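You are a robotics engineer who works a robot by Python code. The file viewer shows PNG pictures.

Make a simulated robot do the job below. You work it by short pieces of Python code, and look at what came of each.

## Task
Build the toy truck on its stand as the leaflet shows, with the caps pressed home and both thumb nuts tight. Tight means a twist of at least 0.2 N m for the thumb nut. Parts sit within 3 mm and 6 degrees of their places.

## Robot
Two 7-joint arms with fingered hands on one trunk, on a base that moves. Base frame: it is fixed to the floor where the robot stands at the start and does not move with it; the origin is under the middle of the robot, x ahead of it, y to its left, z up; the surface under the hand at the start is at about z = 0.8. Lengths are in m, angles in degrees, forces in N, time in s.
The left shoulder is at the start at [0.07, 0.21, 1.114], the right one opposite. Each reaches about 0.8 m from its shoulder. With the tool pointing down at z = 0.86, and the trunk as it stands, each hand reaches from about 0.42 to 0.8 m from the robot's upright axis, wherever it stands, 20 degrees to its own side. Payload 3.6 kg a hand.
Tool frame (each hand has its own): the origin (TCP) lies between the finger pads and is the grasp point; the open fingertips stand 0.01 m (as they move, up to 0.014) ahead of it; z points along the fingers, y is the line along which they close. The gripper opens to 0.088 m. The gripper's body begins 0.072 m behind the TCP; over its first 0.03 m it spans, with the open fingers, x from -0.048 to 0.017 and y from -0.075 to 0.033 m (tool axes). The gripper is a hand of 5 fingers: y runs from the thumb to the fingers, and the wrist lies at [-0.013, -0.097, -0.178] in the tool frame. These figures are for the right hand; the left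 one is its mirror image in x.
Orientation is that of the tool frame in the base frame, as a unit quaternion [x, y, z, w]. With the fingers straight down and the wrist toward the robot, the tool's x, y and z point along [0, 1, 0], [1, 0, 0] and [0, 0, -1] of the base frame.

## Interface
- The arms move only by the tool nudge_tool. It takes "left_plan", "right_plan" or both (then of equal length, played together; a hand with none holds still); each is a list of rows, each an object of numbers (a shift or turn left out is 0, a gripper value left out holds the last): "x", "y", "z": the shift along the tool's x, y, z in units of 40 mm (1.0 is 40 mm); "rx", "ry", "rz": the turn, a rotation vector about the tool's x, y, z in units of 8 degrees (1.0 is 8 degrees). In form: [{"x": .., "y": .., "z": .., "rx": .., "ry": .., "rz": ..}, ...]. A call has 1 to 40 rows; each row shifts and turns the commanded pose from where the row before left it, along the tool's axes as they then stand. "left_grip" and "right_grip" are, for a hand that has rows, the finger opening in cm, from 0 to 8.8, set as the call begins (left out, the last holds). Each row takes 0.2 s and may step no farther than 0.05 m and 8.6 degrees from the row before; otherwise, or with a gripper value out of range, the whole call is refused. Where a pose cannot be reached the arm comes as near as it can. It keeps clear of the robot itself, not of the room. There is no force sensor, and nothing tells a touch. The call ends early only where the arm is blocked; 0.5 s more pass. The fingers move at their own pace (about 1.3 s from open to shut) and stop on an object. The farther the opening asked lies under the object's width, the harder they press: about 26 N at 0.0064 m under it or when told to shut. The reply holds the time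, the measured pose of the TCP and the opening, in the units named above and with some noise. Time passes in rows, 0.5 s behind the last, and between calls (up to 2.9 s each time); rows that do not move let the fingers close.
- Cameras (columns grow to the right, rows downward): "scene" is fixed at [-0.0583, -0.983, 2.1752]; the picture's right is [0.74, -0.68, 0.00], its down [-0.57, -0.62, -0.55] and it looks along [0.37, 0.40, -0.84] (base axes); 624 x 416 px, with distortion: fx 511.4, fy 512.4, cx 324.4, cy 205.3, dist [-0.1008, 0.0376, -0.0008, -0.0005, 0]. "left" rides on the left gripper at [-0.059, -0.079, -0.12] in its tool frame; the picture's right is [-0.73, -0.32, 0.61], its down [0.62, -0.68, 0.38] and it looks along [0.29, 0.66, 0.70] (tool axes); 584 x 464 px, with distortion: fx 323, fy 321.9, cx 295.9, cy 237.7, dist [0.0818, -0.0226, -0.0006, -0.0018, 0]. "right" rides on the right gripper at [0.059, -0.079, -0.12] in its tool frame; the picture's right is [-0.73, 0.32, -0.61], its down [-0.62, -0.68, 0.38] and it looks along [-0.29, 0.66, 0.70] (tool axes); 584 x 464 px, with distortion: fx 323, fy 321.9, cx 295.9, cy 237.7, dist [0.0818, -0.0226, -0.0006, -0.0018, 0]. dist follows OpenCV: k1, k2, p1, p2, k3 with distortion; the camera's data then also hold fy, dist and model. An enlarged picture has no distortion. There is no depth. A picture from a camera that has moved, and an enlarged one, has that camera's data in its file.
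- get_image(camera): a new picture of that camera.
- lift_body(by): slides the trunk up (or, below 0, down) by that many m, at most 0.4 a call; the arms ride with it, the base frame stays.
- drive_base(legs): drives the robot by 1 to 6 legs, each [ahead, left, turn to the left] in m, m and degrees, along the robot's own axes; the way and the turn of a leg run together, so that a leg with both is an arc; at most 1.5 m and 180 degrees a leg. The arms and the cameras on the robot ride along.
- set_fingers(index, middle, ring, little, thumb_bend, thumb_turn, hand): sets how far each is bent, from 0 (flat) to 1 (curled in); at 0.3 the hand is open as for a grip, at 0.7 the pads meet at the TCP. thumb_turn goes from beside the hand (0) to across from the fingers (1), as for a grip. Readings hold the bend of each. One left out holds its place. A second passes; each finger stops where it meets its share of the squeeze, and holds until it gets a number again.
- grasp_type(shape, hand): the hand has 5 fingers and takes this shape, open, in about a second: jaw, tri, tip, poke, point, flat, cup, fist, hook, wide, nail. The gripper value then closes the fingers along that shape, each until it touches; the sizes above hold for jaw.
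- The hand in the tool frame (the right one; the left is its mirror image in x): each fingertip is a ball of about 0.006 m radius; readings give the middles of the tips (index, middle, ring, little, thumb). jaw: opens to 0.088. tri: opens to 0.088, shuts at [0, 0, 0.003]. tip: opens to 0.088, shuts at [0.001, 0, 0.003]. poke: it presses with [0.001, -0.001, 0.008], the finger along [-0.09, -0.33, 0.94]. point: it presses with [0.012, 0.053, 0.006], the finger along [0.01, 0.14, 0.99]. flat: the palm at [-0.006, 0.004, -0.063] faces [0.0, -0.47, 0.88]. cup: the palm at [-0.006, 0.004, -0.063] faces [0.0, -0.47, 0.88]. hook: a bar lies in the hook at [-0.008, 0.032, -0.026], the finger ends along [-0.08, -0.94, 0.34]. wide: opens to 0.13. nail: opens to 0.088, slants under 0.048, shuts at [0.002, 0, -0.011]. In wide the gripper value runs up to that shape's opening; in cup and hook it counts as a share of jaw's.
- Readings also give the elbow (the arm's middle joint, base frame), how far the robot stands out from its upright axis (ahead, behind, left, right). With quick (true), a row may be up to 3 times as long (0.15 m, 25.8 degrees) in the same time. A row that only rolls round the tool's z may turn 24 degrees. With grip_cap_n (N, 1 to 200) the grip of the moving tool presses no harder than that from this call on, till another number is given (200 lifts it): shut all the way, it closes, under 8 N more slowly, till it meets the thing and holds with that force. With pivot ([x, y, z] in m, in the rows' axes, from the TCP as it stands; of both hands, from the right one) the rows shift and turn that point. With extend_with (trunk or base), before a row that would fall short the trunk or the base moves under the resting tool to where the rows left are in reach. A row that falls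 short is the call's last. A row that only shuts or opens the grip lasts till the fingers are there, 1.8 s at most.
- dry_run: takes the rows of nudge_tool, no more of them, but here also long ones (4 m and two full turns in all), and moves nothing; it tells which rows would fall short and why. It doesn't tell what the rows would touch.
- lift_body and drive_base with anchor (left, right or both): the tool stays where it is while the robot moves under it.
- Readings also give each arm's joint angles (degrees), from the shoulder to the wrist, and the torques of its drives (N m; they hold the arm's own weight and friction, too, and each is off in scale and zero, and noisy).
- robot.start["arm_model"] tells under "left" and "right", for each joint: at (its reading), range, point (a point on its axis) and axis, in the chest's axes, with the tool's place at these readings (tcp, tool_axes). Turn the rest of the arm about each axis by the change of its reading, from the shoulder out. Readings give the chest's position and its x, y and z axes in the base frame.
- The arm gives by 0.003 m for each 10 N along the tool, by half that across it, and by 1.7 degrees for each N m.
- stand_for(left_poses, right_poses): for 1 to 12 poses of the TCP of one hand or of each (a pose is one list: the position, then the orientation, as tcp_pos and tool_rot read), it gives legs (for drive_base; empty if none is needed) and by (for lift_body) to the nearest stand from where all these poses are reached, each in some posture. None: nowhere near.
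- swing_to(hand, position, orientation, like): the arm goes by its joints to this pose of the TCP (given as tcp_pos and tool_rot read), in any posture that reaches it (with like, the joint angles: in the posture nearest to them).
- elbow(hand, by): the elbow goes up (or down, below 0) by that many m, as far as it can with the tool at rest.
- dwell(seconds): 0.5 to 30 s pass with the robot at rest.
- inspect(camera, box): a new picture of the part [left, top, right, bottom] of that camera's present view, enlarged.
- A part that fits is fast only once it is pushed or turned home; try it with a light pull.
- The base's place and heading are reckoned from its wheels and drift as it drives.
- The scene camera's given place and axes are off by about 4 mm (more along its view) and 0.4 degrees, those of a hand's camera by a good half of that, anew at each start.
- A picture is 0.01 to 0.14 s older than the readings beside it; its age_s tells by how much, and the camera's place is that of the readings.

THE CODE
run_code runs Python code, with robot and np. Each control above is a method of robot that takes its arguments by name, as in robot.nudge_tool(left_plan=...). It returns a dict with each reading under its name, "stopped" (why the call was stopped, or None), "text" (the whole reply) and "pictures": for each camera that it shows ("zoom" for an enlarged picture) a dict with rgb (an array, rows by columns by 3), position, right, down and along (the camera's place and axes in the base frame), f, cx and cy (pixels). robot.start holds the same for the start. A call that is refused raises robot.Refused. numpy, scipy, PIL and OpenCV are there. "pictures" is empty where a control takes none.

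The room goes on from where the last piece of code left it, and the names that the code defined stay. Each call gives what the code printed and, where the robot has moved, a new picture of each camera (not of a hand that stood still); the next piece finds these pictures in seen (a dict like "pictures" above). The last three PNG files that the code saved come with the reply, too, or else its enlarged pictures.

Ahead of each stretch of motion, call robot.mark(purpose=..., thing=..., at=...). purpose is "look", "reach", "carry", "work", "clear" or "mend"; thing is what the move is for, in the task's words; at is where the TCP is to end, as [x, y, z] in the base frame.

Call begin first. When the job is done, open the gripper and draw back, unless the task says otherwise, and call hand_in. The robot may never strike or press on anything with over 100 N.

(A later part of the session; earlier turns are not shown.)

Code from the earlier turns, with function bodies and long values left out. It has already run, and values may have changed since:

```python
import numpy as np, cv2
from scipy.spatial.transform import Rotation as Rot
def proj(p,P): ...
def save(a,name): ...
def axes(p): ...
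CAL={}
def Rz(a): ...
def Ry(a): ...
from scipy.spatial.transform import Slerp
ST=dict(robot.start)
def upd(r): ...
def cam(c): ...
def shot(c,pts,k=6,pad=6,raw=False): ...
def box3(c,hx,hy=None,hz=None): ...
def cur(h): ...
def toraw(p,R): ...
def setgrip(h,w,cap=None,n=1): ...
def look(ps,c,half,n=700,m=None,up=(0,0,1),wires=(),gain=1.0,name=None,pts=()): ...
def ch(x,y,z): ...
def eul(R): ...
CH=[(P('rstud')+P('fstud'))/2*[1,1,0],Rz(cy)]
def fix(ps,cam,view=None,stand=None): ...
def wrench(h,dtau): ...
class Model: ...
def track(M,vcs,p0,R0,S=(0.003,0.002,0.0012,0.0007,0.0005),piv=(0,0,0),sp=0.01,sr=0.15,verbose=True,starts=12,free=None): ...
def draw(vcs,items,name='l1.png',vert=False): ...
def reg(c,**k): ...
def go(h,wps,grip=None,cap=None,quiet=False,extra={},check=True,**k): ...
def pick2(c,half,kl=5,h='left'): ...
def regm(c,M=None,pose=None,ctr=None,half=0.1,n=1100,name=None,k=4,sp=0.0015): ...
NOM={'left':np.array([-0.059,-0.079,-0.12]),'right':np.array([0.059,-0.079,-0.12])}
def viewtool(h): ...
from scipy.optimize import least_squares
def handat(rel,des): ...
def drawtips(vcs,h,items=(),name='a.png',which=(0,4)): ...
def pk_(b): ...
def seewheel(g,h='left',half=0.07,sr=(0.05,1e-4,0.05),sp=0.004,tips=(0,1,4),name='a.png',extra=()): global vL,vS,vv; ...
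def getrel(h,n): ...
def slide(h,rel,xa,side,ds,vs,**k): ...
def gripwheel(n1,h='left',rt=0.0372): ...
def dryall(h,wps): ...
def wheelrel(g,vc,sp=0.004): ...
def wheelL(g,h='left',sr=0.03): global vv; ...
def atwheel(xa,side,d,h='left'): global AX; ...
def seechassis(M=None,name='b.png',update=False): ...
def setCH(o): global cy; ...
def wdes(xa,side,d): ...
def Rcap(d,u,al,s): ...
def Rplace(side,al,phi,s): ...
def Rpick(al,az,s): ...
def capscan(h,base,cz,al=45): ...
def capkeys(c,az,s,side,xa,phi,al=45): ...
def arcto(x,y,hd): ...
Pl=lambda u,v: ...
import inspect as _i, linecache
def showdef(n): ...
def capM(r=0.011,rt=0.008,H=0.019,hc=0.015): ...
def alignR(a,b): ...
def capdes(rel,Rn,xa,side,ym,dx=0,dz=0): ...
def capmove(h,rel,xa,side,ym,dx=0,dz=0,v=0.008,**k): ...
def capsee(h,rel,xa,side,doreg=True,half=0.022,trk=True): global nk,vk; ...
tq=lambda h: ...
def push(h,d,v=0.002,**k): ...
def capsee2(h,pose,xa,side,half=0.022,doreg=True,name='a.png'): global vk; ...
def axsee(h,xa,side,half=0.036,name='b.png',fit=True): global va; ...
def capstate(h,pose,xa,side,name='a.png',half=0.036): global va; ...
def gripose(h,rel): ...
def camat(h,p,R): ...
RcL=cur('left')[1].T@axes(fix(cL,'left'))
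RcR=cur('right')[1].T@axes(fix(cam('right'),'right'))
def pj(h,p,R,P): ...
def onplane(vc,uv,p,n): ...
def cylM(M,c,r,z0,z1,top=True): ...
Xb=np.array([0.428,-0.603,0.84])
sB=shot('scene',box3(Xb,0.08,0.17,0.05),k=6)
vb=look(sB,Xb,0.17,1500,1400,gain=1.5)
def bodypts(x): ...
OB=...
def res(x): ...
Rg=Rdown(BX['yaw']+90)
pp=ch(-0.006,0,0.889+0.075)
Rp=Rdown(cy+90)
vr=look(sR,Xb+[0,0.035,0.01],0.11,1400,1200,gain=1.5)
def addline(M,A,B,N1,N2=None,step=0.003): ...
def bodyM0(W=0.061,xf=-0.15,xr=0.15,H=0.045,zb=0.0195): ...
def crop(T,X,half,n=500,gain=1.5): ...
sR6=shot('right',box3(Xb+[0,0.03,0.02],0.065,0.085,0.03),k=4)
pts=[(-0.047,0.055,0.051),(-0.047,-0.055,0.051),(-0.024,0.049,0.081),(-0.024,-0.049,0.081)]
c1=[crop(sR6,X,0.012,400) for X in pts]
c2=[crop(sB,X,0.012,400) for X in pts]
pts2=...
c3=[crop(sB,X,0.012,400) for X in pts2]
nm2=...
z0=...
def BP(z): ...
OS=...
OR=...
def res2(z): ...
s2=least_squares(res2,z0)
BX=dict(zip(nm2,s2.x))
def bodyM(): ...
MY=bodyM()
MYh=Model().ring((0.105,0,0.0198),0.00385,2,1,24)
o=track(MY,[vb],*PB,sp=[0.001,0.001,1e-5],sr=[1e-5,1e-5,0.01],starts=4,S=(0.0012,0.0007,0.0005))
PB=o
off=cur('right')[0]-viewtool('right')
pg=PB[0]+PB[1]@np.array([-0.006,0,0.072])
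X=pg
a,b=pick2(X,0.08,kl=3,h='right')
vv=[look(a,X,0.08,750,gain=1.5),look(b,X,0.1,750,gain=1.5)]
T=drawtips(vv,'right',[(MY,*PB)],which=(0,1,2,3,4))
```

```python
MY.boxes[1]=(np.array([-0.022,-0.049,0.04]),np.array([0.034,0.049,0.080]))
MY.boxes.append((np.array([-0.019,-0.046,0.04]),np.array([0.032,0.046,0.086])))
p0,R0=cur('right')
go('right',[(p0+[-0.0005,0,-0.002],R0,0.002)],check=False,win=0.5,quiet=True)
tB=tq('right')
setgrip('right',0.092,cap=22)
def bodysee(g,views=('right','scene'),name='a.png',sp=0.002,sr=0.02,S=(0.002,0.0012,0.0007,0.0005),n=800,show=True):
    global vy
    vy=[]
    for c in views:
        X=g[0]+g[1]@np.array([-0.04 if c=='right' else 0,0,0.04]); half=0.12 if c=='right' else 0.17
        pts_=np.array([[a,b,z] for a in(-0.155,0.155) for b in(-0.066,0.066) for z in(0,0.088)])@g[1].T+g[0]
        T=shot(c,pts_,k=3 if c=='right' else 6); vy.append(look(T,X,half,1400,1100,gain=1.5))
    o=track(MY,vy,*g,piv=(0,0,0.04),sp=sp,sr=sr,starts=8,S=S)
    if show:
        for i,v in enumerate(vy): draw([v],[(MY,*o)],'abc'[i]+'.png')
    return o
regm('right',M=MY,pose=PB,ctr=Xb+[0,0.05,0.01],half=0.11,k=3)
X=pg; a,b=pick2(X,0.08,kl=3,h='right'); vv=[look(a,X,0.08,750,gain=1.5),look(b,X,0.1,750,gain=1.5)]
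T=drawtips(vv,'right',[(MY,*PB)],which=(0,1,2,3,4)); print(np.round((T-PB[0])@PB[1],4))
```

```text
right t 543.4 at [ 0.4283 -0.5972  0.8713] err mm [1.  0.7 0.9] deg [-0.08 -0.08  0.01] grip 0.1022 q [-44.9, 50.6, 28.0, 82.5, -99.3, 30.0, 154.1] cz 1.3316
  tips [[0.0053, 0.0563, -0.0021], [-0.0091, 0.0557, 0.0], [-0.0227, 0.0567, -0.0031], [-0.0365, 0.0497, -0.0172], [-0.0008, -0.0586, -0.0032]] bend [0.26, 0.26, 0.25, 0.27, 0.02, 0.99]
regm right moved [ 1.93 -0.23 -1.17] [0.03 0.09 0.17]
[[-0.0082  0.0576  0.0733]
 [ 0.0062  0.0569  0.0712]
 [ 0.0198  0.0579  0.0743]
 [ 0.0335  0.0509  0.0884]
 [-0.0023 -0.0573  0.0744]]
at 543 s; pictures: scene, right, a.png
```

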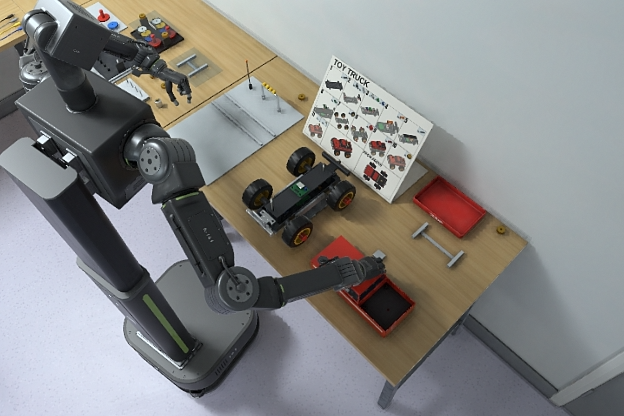

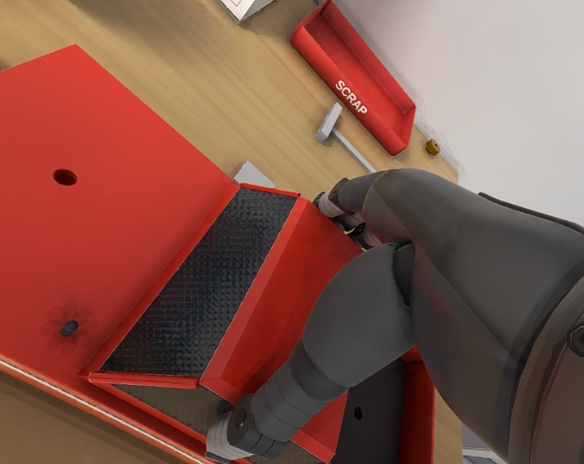

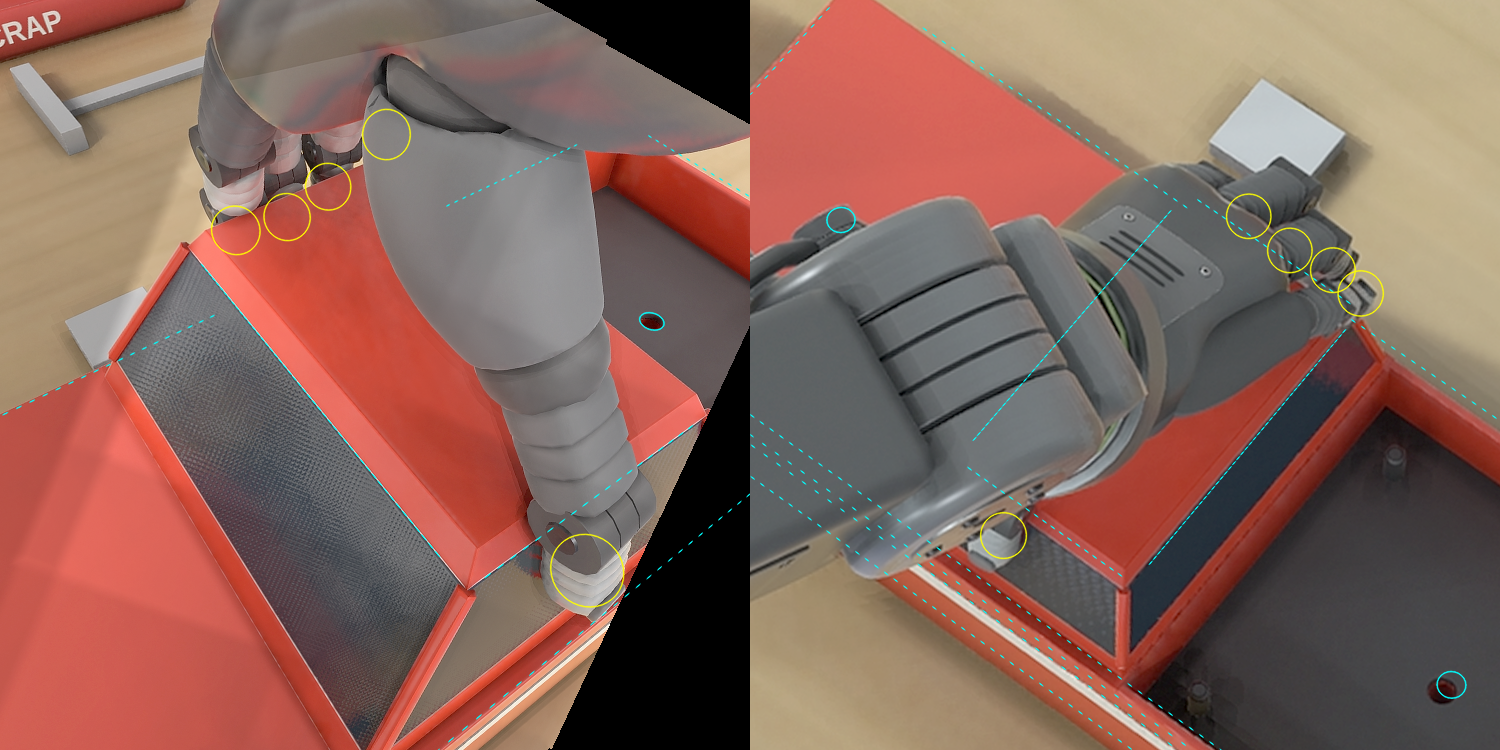

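```python
relY=getrel('right',PB); print(relY[0])
robot.mark(purpose='carry',thing='red body',at=[float(v) for v in toraw(pp,Rp)[0]])
p0,R0=cur('right')
go('right',[(p0+[0,0,0.016],R0,0.005)])
print('force',wrench('right',tq('right')-tB),ST['right_fingertips'])
g=gripose('right',relY)
ny=bodysee(g,sp=0.003,sr=0.03,S=(0.003,0.002,0.0012,0.0007,0.0005)); print(ny[0],eul(ny[1]),getrel('right',ny)[0])
```

```text
[-0.003  -0.0013  0.0712]
right t 545.3 at [ 0.428  -0.5981  0.8853] err mm [ 0.6 -0.2 -1.1] deg [ 0.    0.32 -0.08] grip 0.0965 q [-47.6, 51.2, 30.8, 85.4, -100.6, 31.3, 157.2] cz 1.3315
force [-0.7 -0.   1.7] [[0.0045, 0.0561, -0.0011], [-0.0091, 0.0557, 0.0], [-0.0241, 0.0547, -0.0017], [-0.036, 0.0509, -0.0165], [0.0, -0.0562, -0.0012]]
track dp [ 0.  -0.5 -2.5] +- [0.1 0.1 0.1] drot [-0.5 -0.3 -0.6] +- [0.1 0.1 0.1] score [0.46 0.25]
[ 0.4284 -0.6033  0.8127] [  0.25  -0.48 -89.91] [-0.0039 -0.0011  0.0737]
at 545 s; pictures: scene, right, a.png, b.png
```

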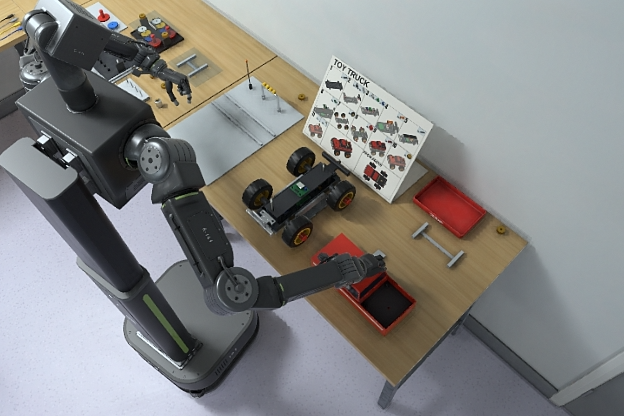

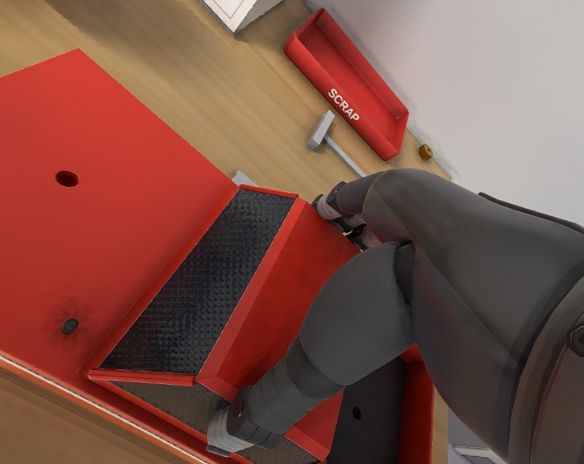

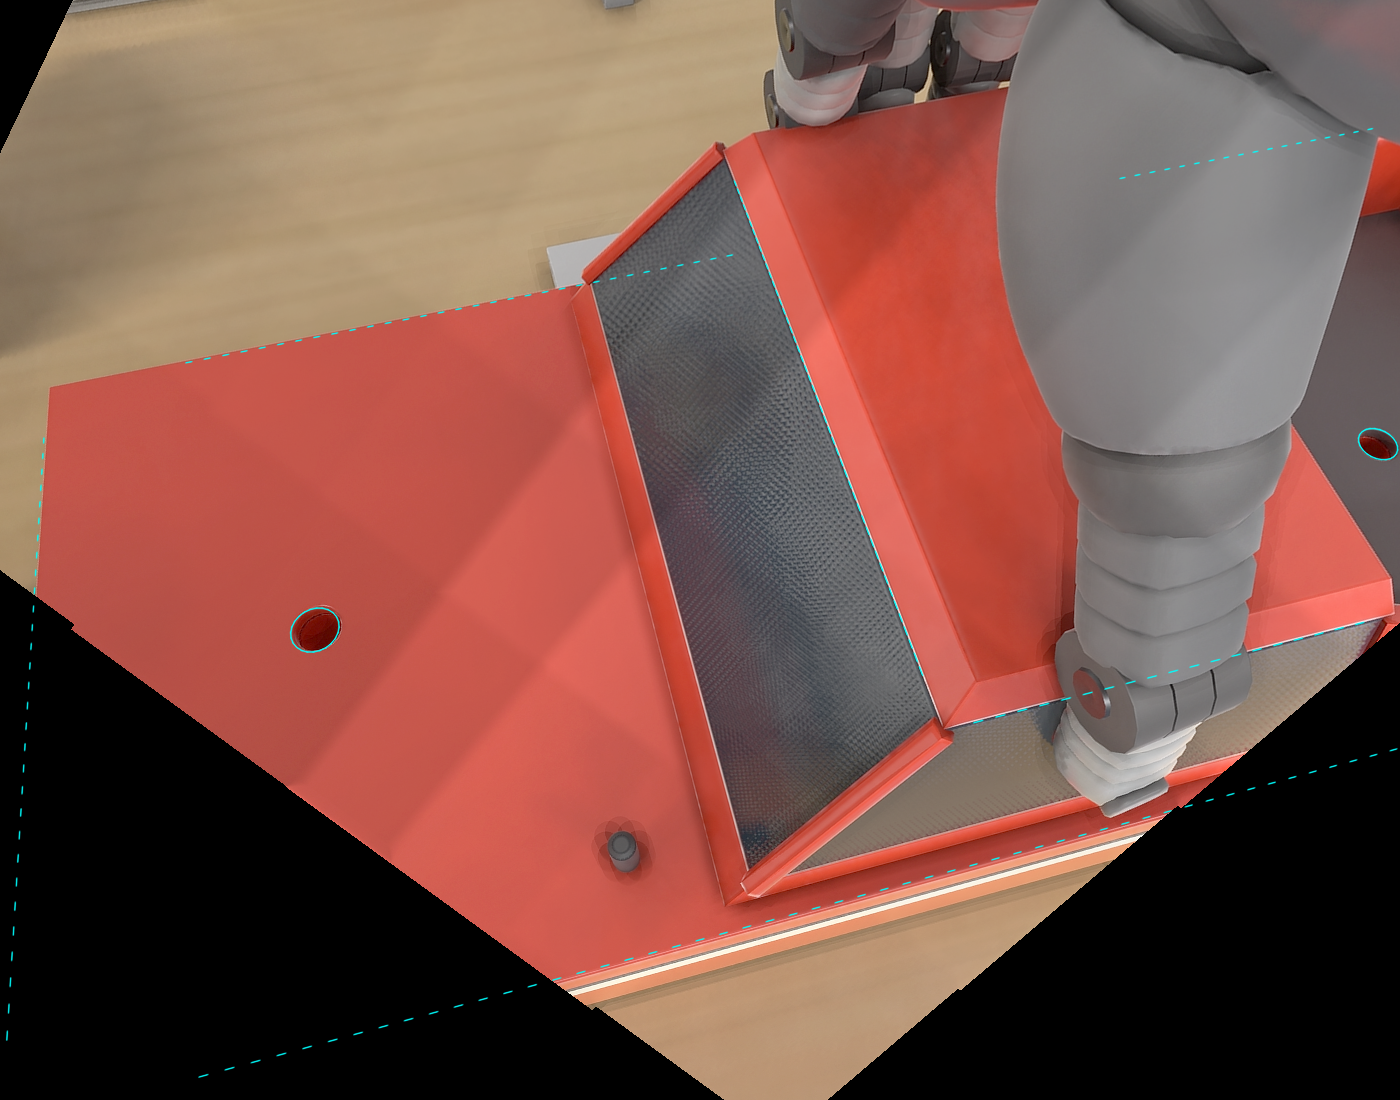

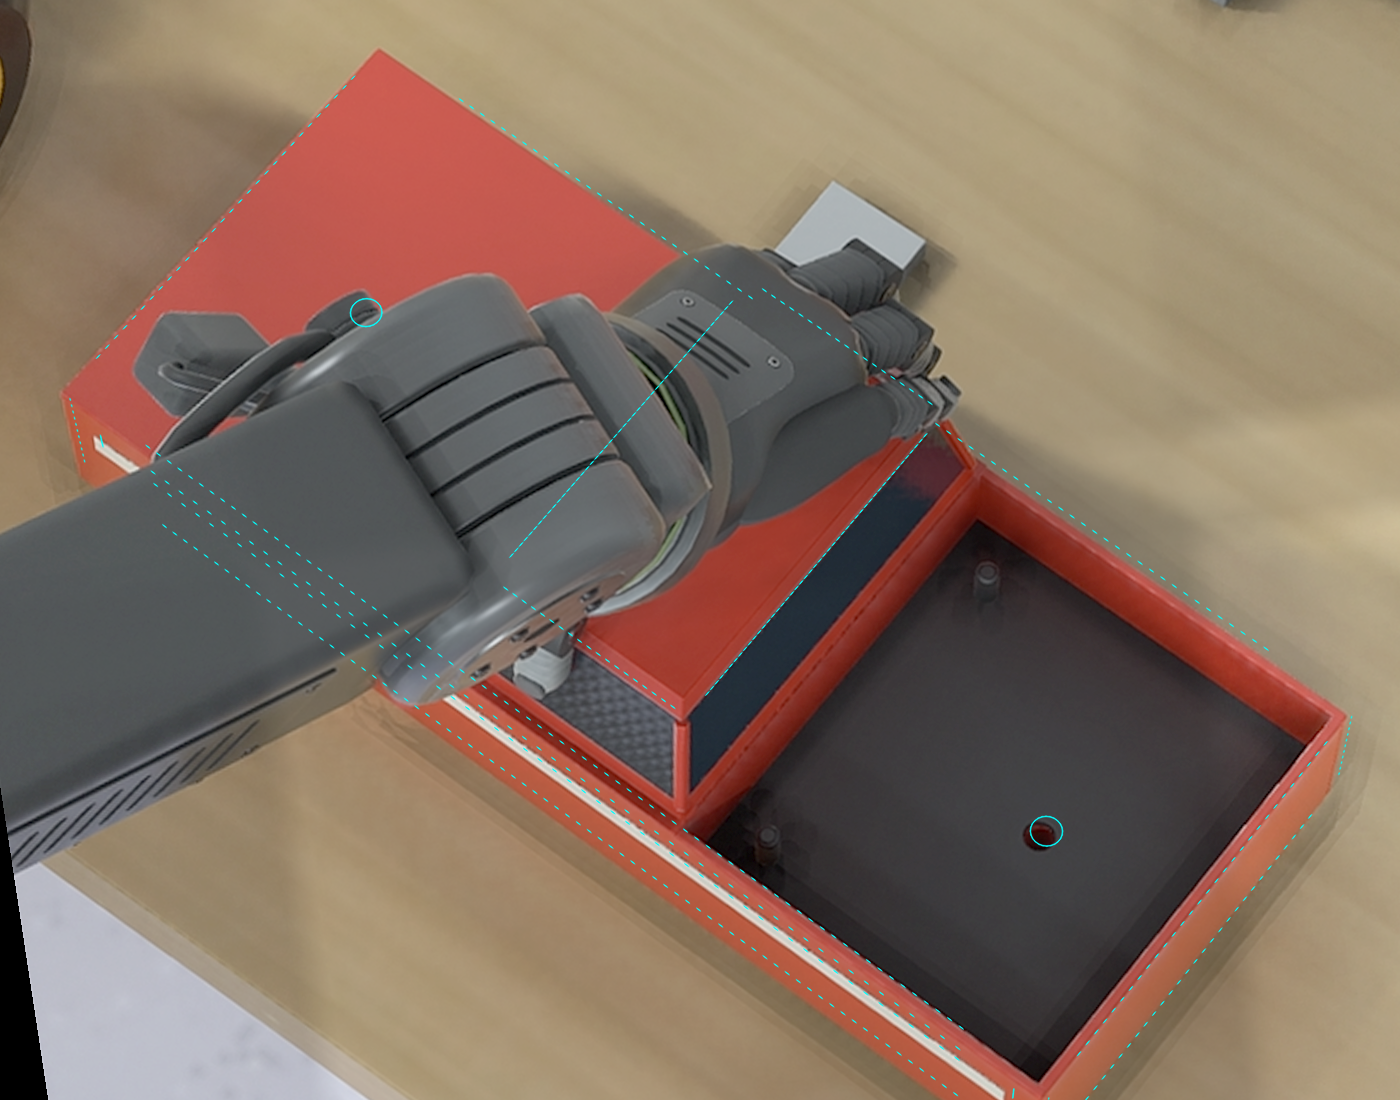

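```python
def relcam(h,n):
    # pose of a thing relative to the tool, through the hand camera alone
    q=fix(cam(h),h); Rc=axes(q); Rt=Rc@(RcR if h=='right' else RcL).T
    pt=q['position']-Rc@CAL['m',h][:3]-Rt@NOM[h]
    return Rt.T@(n[0]-pt),Rt.T@n[1]
n1=track(MY,vy[:1],*ny,piv=(0,0,0.04),sp=0.002,sr=0.02,starts=6,S=(0.0012,0.0007,0.0005)); r1=relcam('right',n1); print(np.round(r1[0],4),eul(r1[1]))
p0,R0=cur('right')
go('right',[(p0+[0,0,0.035],R0,0.012)])
print(ST['right_fingertips'])
g=(n1[0]+[0,0,0.035],n1[1])
n2=bodysee(g,views=('right',),sp=0.003,sr=0.03,S=(0.003,0.002,0.0012,0.0007,0.0005)); r2=relcam('right',n2); print(np.round(r2[0],4),eul(r2[1]))
```

```text
track dp [-0.  -0.1 -0.1] +- [0.1 0.1 0.2] drot [-0.1  0.  -0.1] +- [0.1 0.2 0.1] score [0.46]
[-0.0033  0.0001  0.0735] [-179.46    0.38 -179.48]
right t 546.7 at [ 0.4283 -0.599   0.9198] err mm [ 0.9 -1.1 -1.6] deg [ 0.08  0.24 -0.08] grip 0.0976 q [-48.6, 47.6, 39.7, 91.1, -105.2, 39.8, 159.3] cz 1.3307
[[0.005, 0.0548, -0.0007], [-0.0091, 0.0557, 0.0], [-0.023, 0.0547, -0.0029], [-0.0366, 0.0484, -0.0169], [0.0, -0.0562, -0.0012]]
track dp [-0.1  1.4  0.3] +- [0.2 0.1 0.4] drot [ 0.5 -0.4  0.1] +- [0.2 0.2 0.1] score [0.4]
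[-0.0022  0.0003  0.0718] [-179.18    0.02 -179.42]
at 547 s; pictures: scene, right, a.png
```

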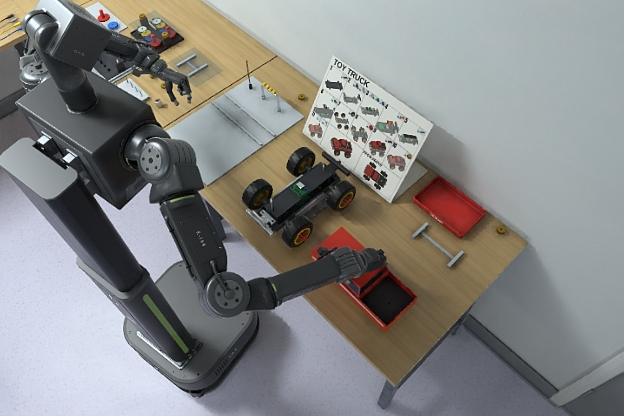

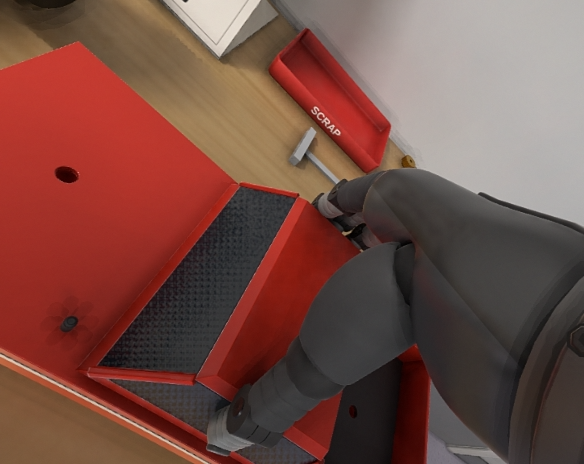

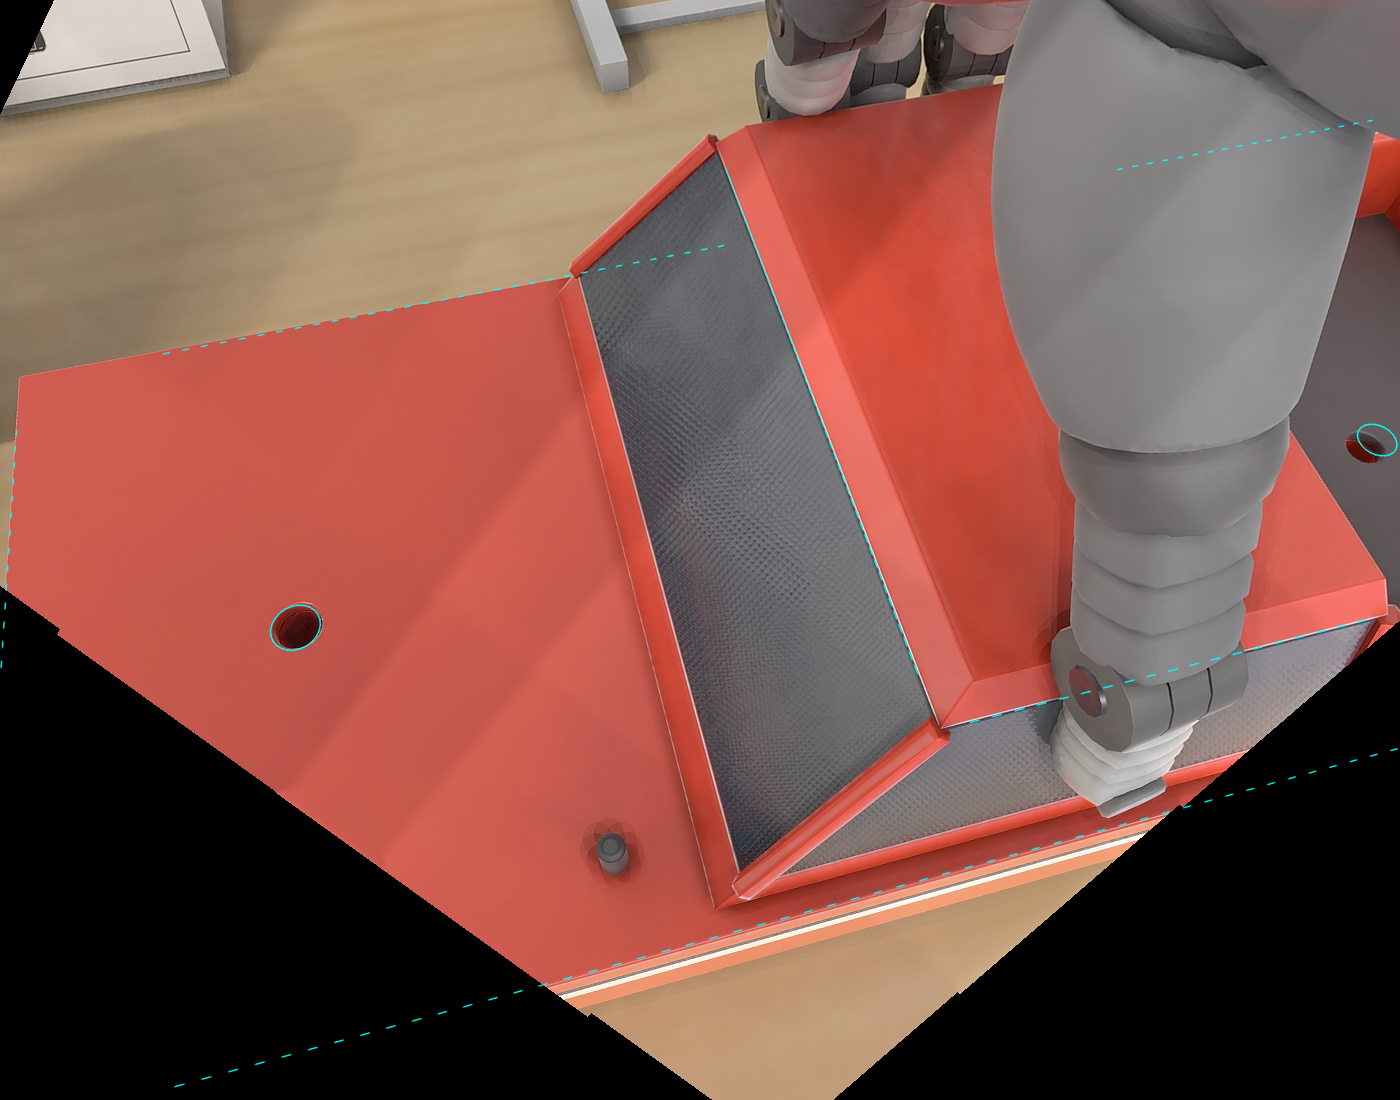

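```python
def findhole(v,X,r=0.00385,R=np.eye(3),srch=0.005):
    Mh=Model().ring((0,0,0),r,2,1,32)
    d=X-v['position']; d/=np.linalg.norm(d)
    best=None
    e1=np.cross(d,[0,0,1.]); e1/=np.linalg.norm(e1); e2=np.cross(d,e1)
    im=cv2.GaussianBlur(np.log(v['rgb'].astype(np.float32)+25),(0,0),1.0)
    th=np.linspace(0,2*np.pi,40,endpoint=False); C=np.c_[np.cos(th),np.sin(th),0*th]@R.T
    def sc(Xc):
        a=proj(v,Xc+C*(r-0.0004)).astype(np.float32); b=proj(v,Xc+C*(r+0.0004)).astype(np.float32)
        A=cv2.remap(im,a[None,:,0],a[None,:,1],cv2.INTER_LINEAR)[0]; B=cv2.remap(im,b[None,:,0],b[None,:,1],cv2.INTER_LINEAR)[0]
        e=np.linalg.norm(A-B,axis=1); return np.mean(e/(e+0.3))
    c=np.zeros(2)
    for st,n in((srch/12,12),(0.0001,5)):
        G=[(c+np.array([i,j])*st) for i in range(-n,n+1) for j in range(-n,n+1)]; s=[sc(X+g_[0]*e1+g_[1]*e2) for g_ in G]; c=G[int(np.argmax(s))]
    return proj(v,X+c[0]*e1+c[1]*e2),max(s)
def bodyfit(vs,g,sp=0.002,sr=0.02):
    # first the holes, then all edges
    obs=[]
    for v in vs:
        for Xl in((-0.105,0,0.0452),(0.105,0,0.0198)):
            X=g[0]+g[1]@np.array(Xl); uv=proj(v,X)
            if 15<uv[0]<v['n']-15 and 15<uv[1]<v['m']-15:
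                u2,s=findhole(v,X,R=g[1])
                if s>0.45: obs.append((v,u2,Xl))
    best=None
    for pit in(0,-1,1,-2,2,-3,3):
        R=g[1]@Ry(pit); p=g[0]+g[1]@np.array([0,0,0.07])-R@np.array([0,0,0.07])
        o=track(MY,vs,p,R,piv=(0,0,0.07),sp=sp,sr=sr,starts=2,S=(0.002,0.0012,0.0007,0.0005),verbose=False)
        e=sum(min(3,np.linalg.norm(proj(v,o[0]+o[1]@np.array(Xl))-uv)*np.linalg.norm(o[0]+o[1]@np.array(Xl)-v['position'])/v['f']*1e3)**2 for v,uv,Xl in obs)
        if best is None or e<best[0]: best=(e,o)
    print('holes',len(obs),'err mm %.2f'%np.sqrt(best[0]/max(1,len(obs)))); return best[1]
n2=bodyfit(vy[:1],n2); r2=relcam('right',n2); print(np.round(r2[0],4),eul(r2[1]),eul(n2[1]))
draw(vy[:1],[(MY,*n2)],'b.png')
upd(robot.dwell(seconds=1.0))
bodysee(n2,views=('right',),show=False); n3=bodyfit(vy[:1],n2); r3=relcam('right',n3); print(np.round(r3[0],4),eul(r3[1]),eul(n3[1]),ST['right_fingertips'],ST['right_grip_width'])
draw(vy[:1],[(MY,*n3)],'a.png')
```

```text
holes 2 err mm 0.28
[-0.0016  0.0006  0.0735] [-179.21   -0.76 -179.42] [  0.56   0.74 -89.94]
track dp [-0.   0.1  0. ] +- [0.1 0.1 0.2] drot [ 0.4 -0.2 -0.1] +- [0.1 0.2 0.1] score [0.47]
holes 2 err mm 0.37
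[-0.0011  0.0005  0.0736] [-179.22   -1.17 -179.32] [  0.54   1.15 -90.05] [[0.005, 0.0548, -0.0007], [-0.0091, 0.0557, 0.0], [-0.023, 0.0549, -0.0016], [-0.0362, 0.05, -0.0171], [0.0, -0.0562, -0.0012]] 0.0977
at 548 s; pictures: scene, b.png, a.png
```

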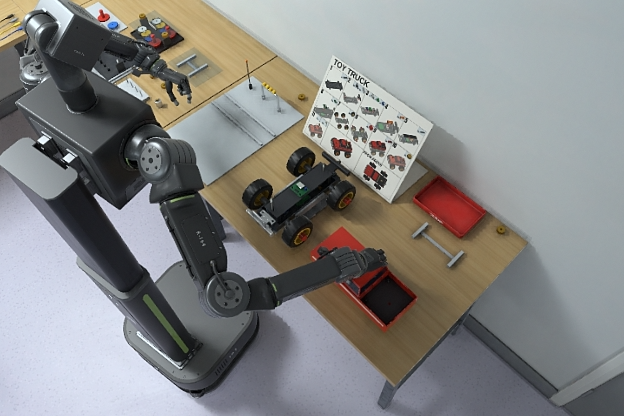

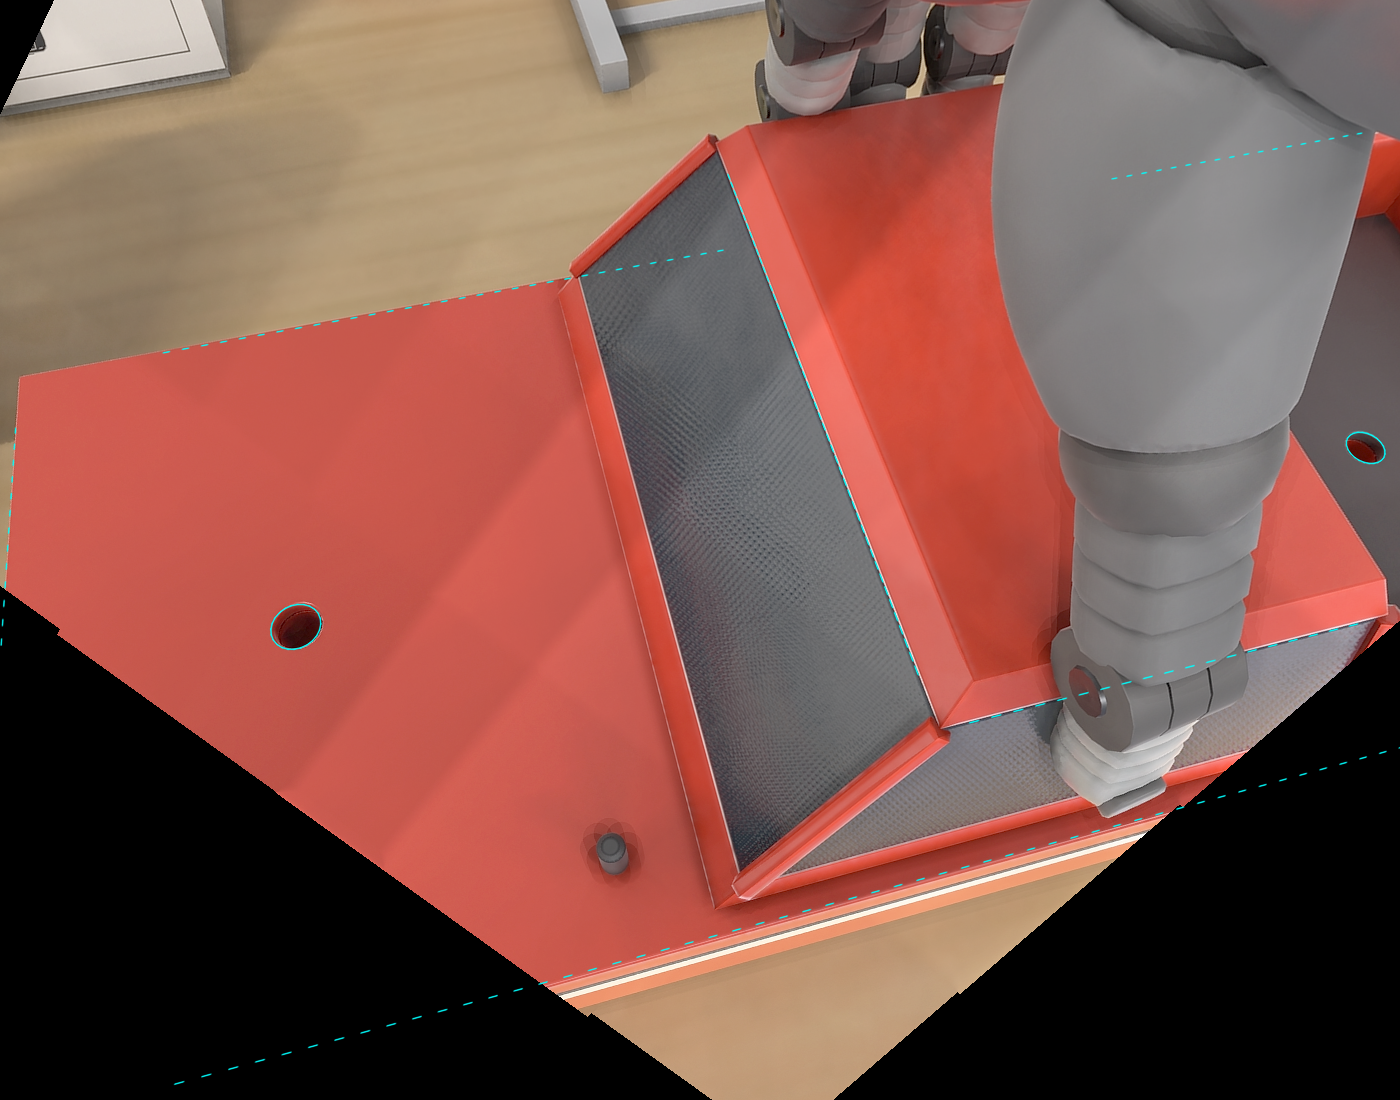

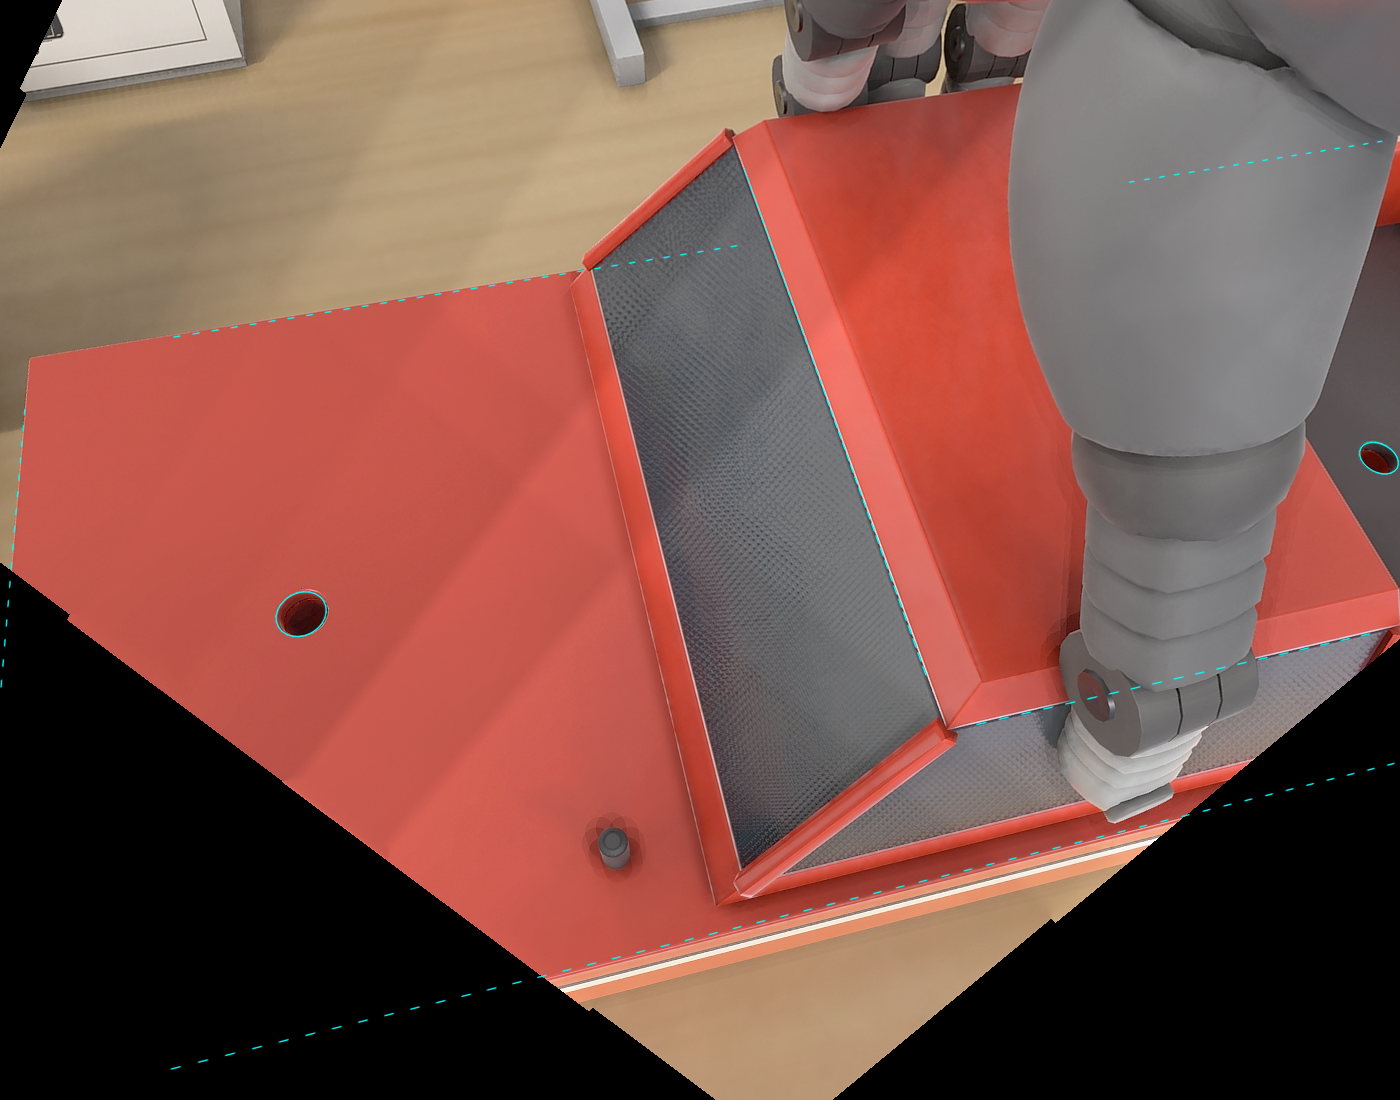

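```python
relY=r3
des=(ch(0,0,0.968),CH[1].copy())
ph,Rh=handat(relY,des); ph=ph+[0.0005,0.002,0.0015]
p0,R0=cur('right'); Sx=Slerp([0,1],Rot.from_matrix([R0,Rh]))
wps=[(np.array([p0[0],p0[1]+0.005,1.03]),Sx(0.03).as_matrix(),0.025),(np.array([0.455,-0.45,1.055]),Sx(0.5).as_matrix(),0.028,6),(ph+[0,0,0.008],Rh,0.028,6),(ph,Rh,0.008)]
if dryall('right',wps+[(ph+[0,0,-0.085],Rh)]):
    go('right',wps,win=3.0)
    print(ST['right_fingertips'])
    reg('left')
    g=gripose('right',relY)
    bodysee(g,views=('right','scene','left'),S=(0.003,0.002))
```

```text
25 rows: every row is in reach | right fingertips at the last pose, as now bent (base frame): [[0.474, -0.211, 0.957], [0.488, -0.209, 0.956], [0.502, -0.21, 0.958], [0.515, -0.216, 0.974], [0.481, -0.321, 0.959]]
right t 553.1 at [ 0.4829 -0.2642  1.0413] err mm [ 1.  -0.4 -1.7] deg [-0.02  0.25  0.  ] grip 0.0955 q [13.8, 70.0, -21.7, 112.5, -81.9, 68.3, 124.0] cz 1.3315
[[0.0053, 0.0551, 0.0002], [-0.0092, 0.0554, -0.0001], [-0.0229, 0.0539, -0.0009], [-0.0354, 0.0465, -0.0143], [0.0, -0.0562, -0.0012]]
_tmp 223 leaflet points
reg left [ 0.16  0.53 -1.12 -0.11  0.08  0.12] cost 13.0
track dp [-2.  -1.3  0.5] +- [0.1 0.1 0.1] drot [-1.   1.8  0.2] +- [0.1 0.1 0. ] score [0.29 0.21 0.25]
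at 553 s; pictures: scene, right, a.png, b.png, c.png
```

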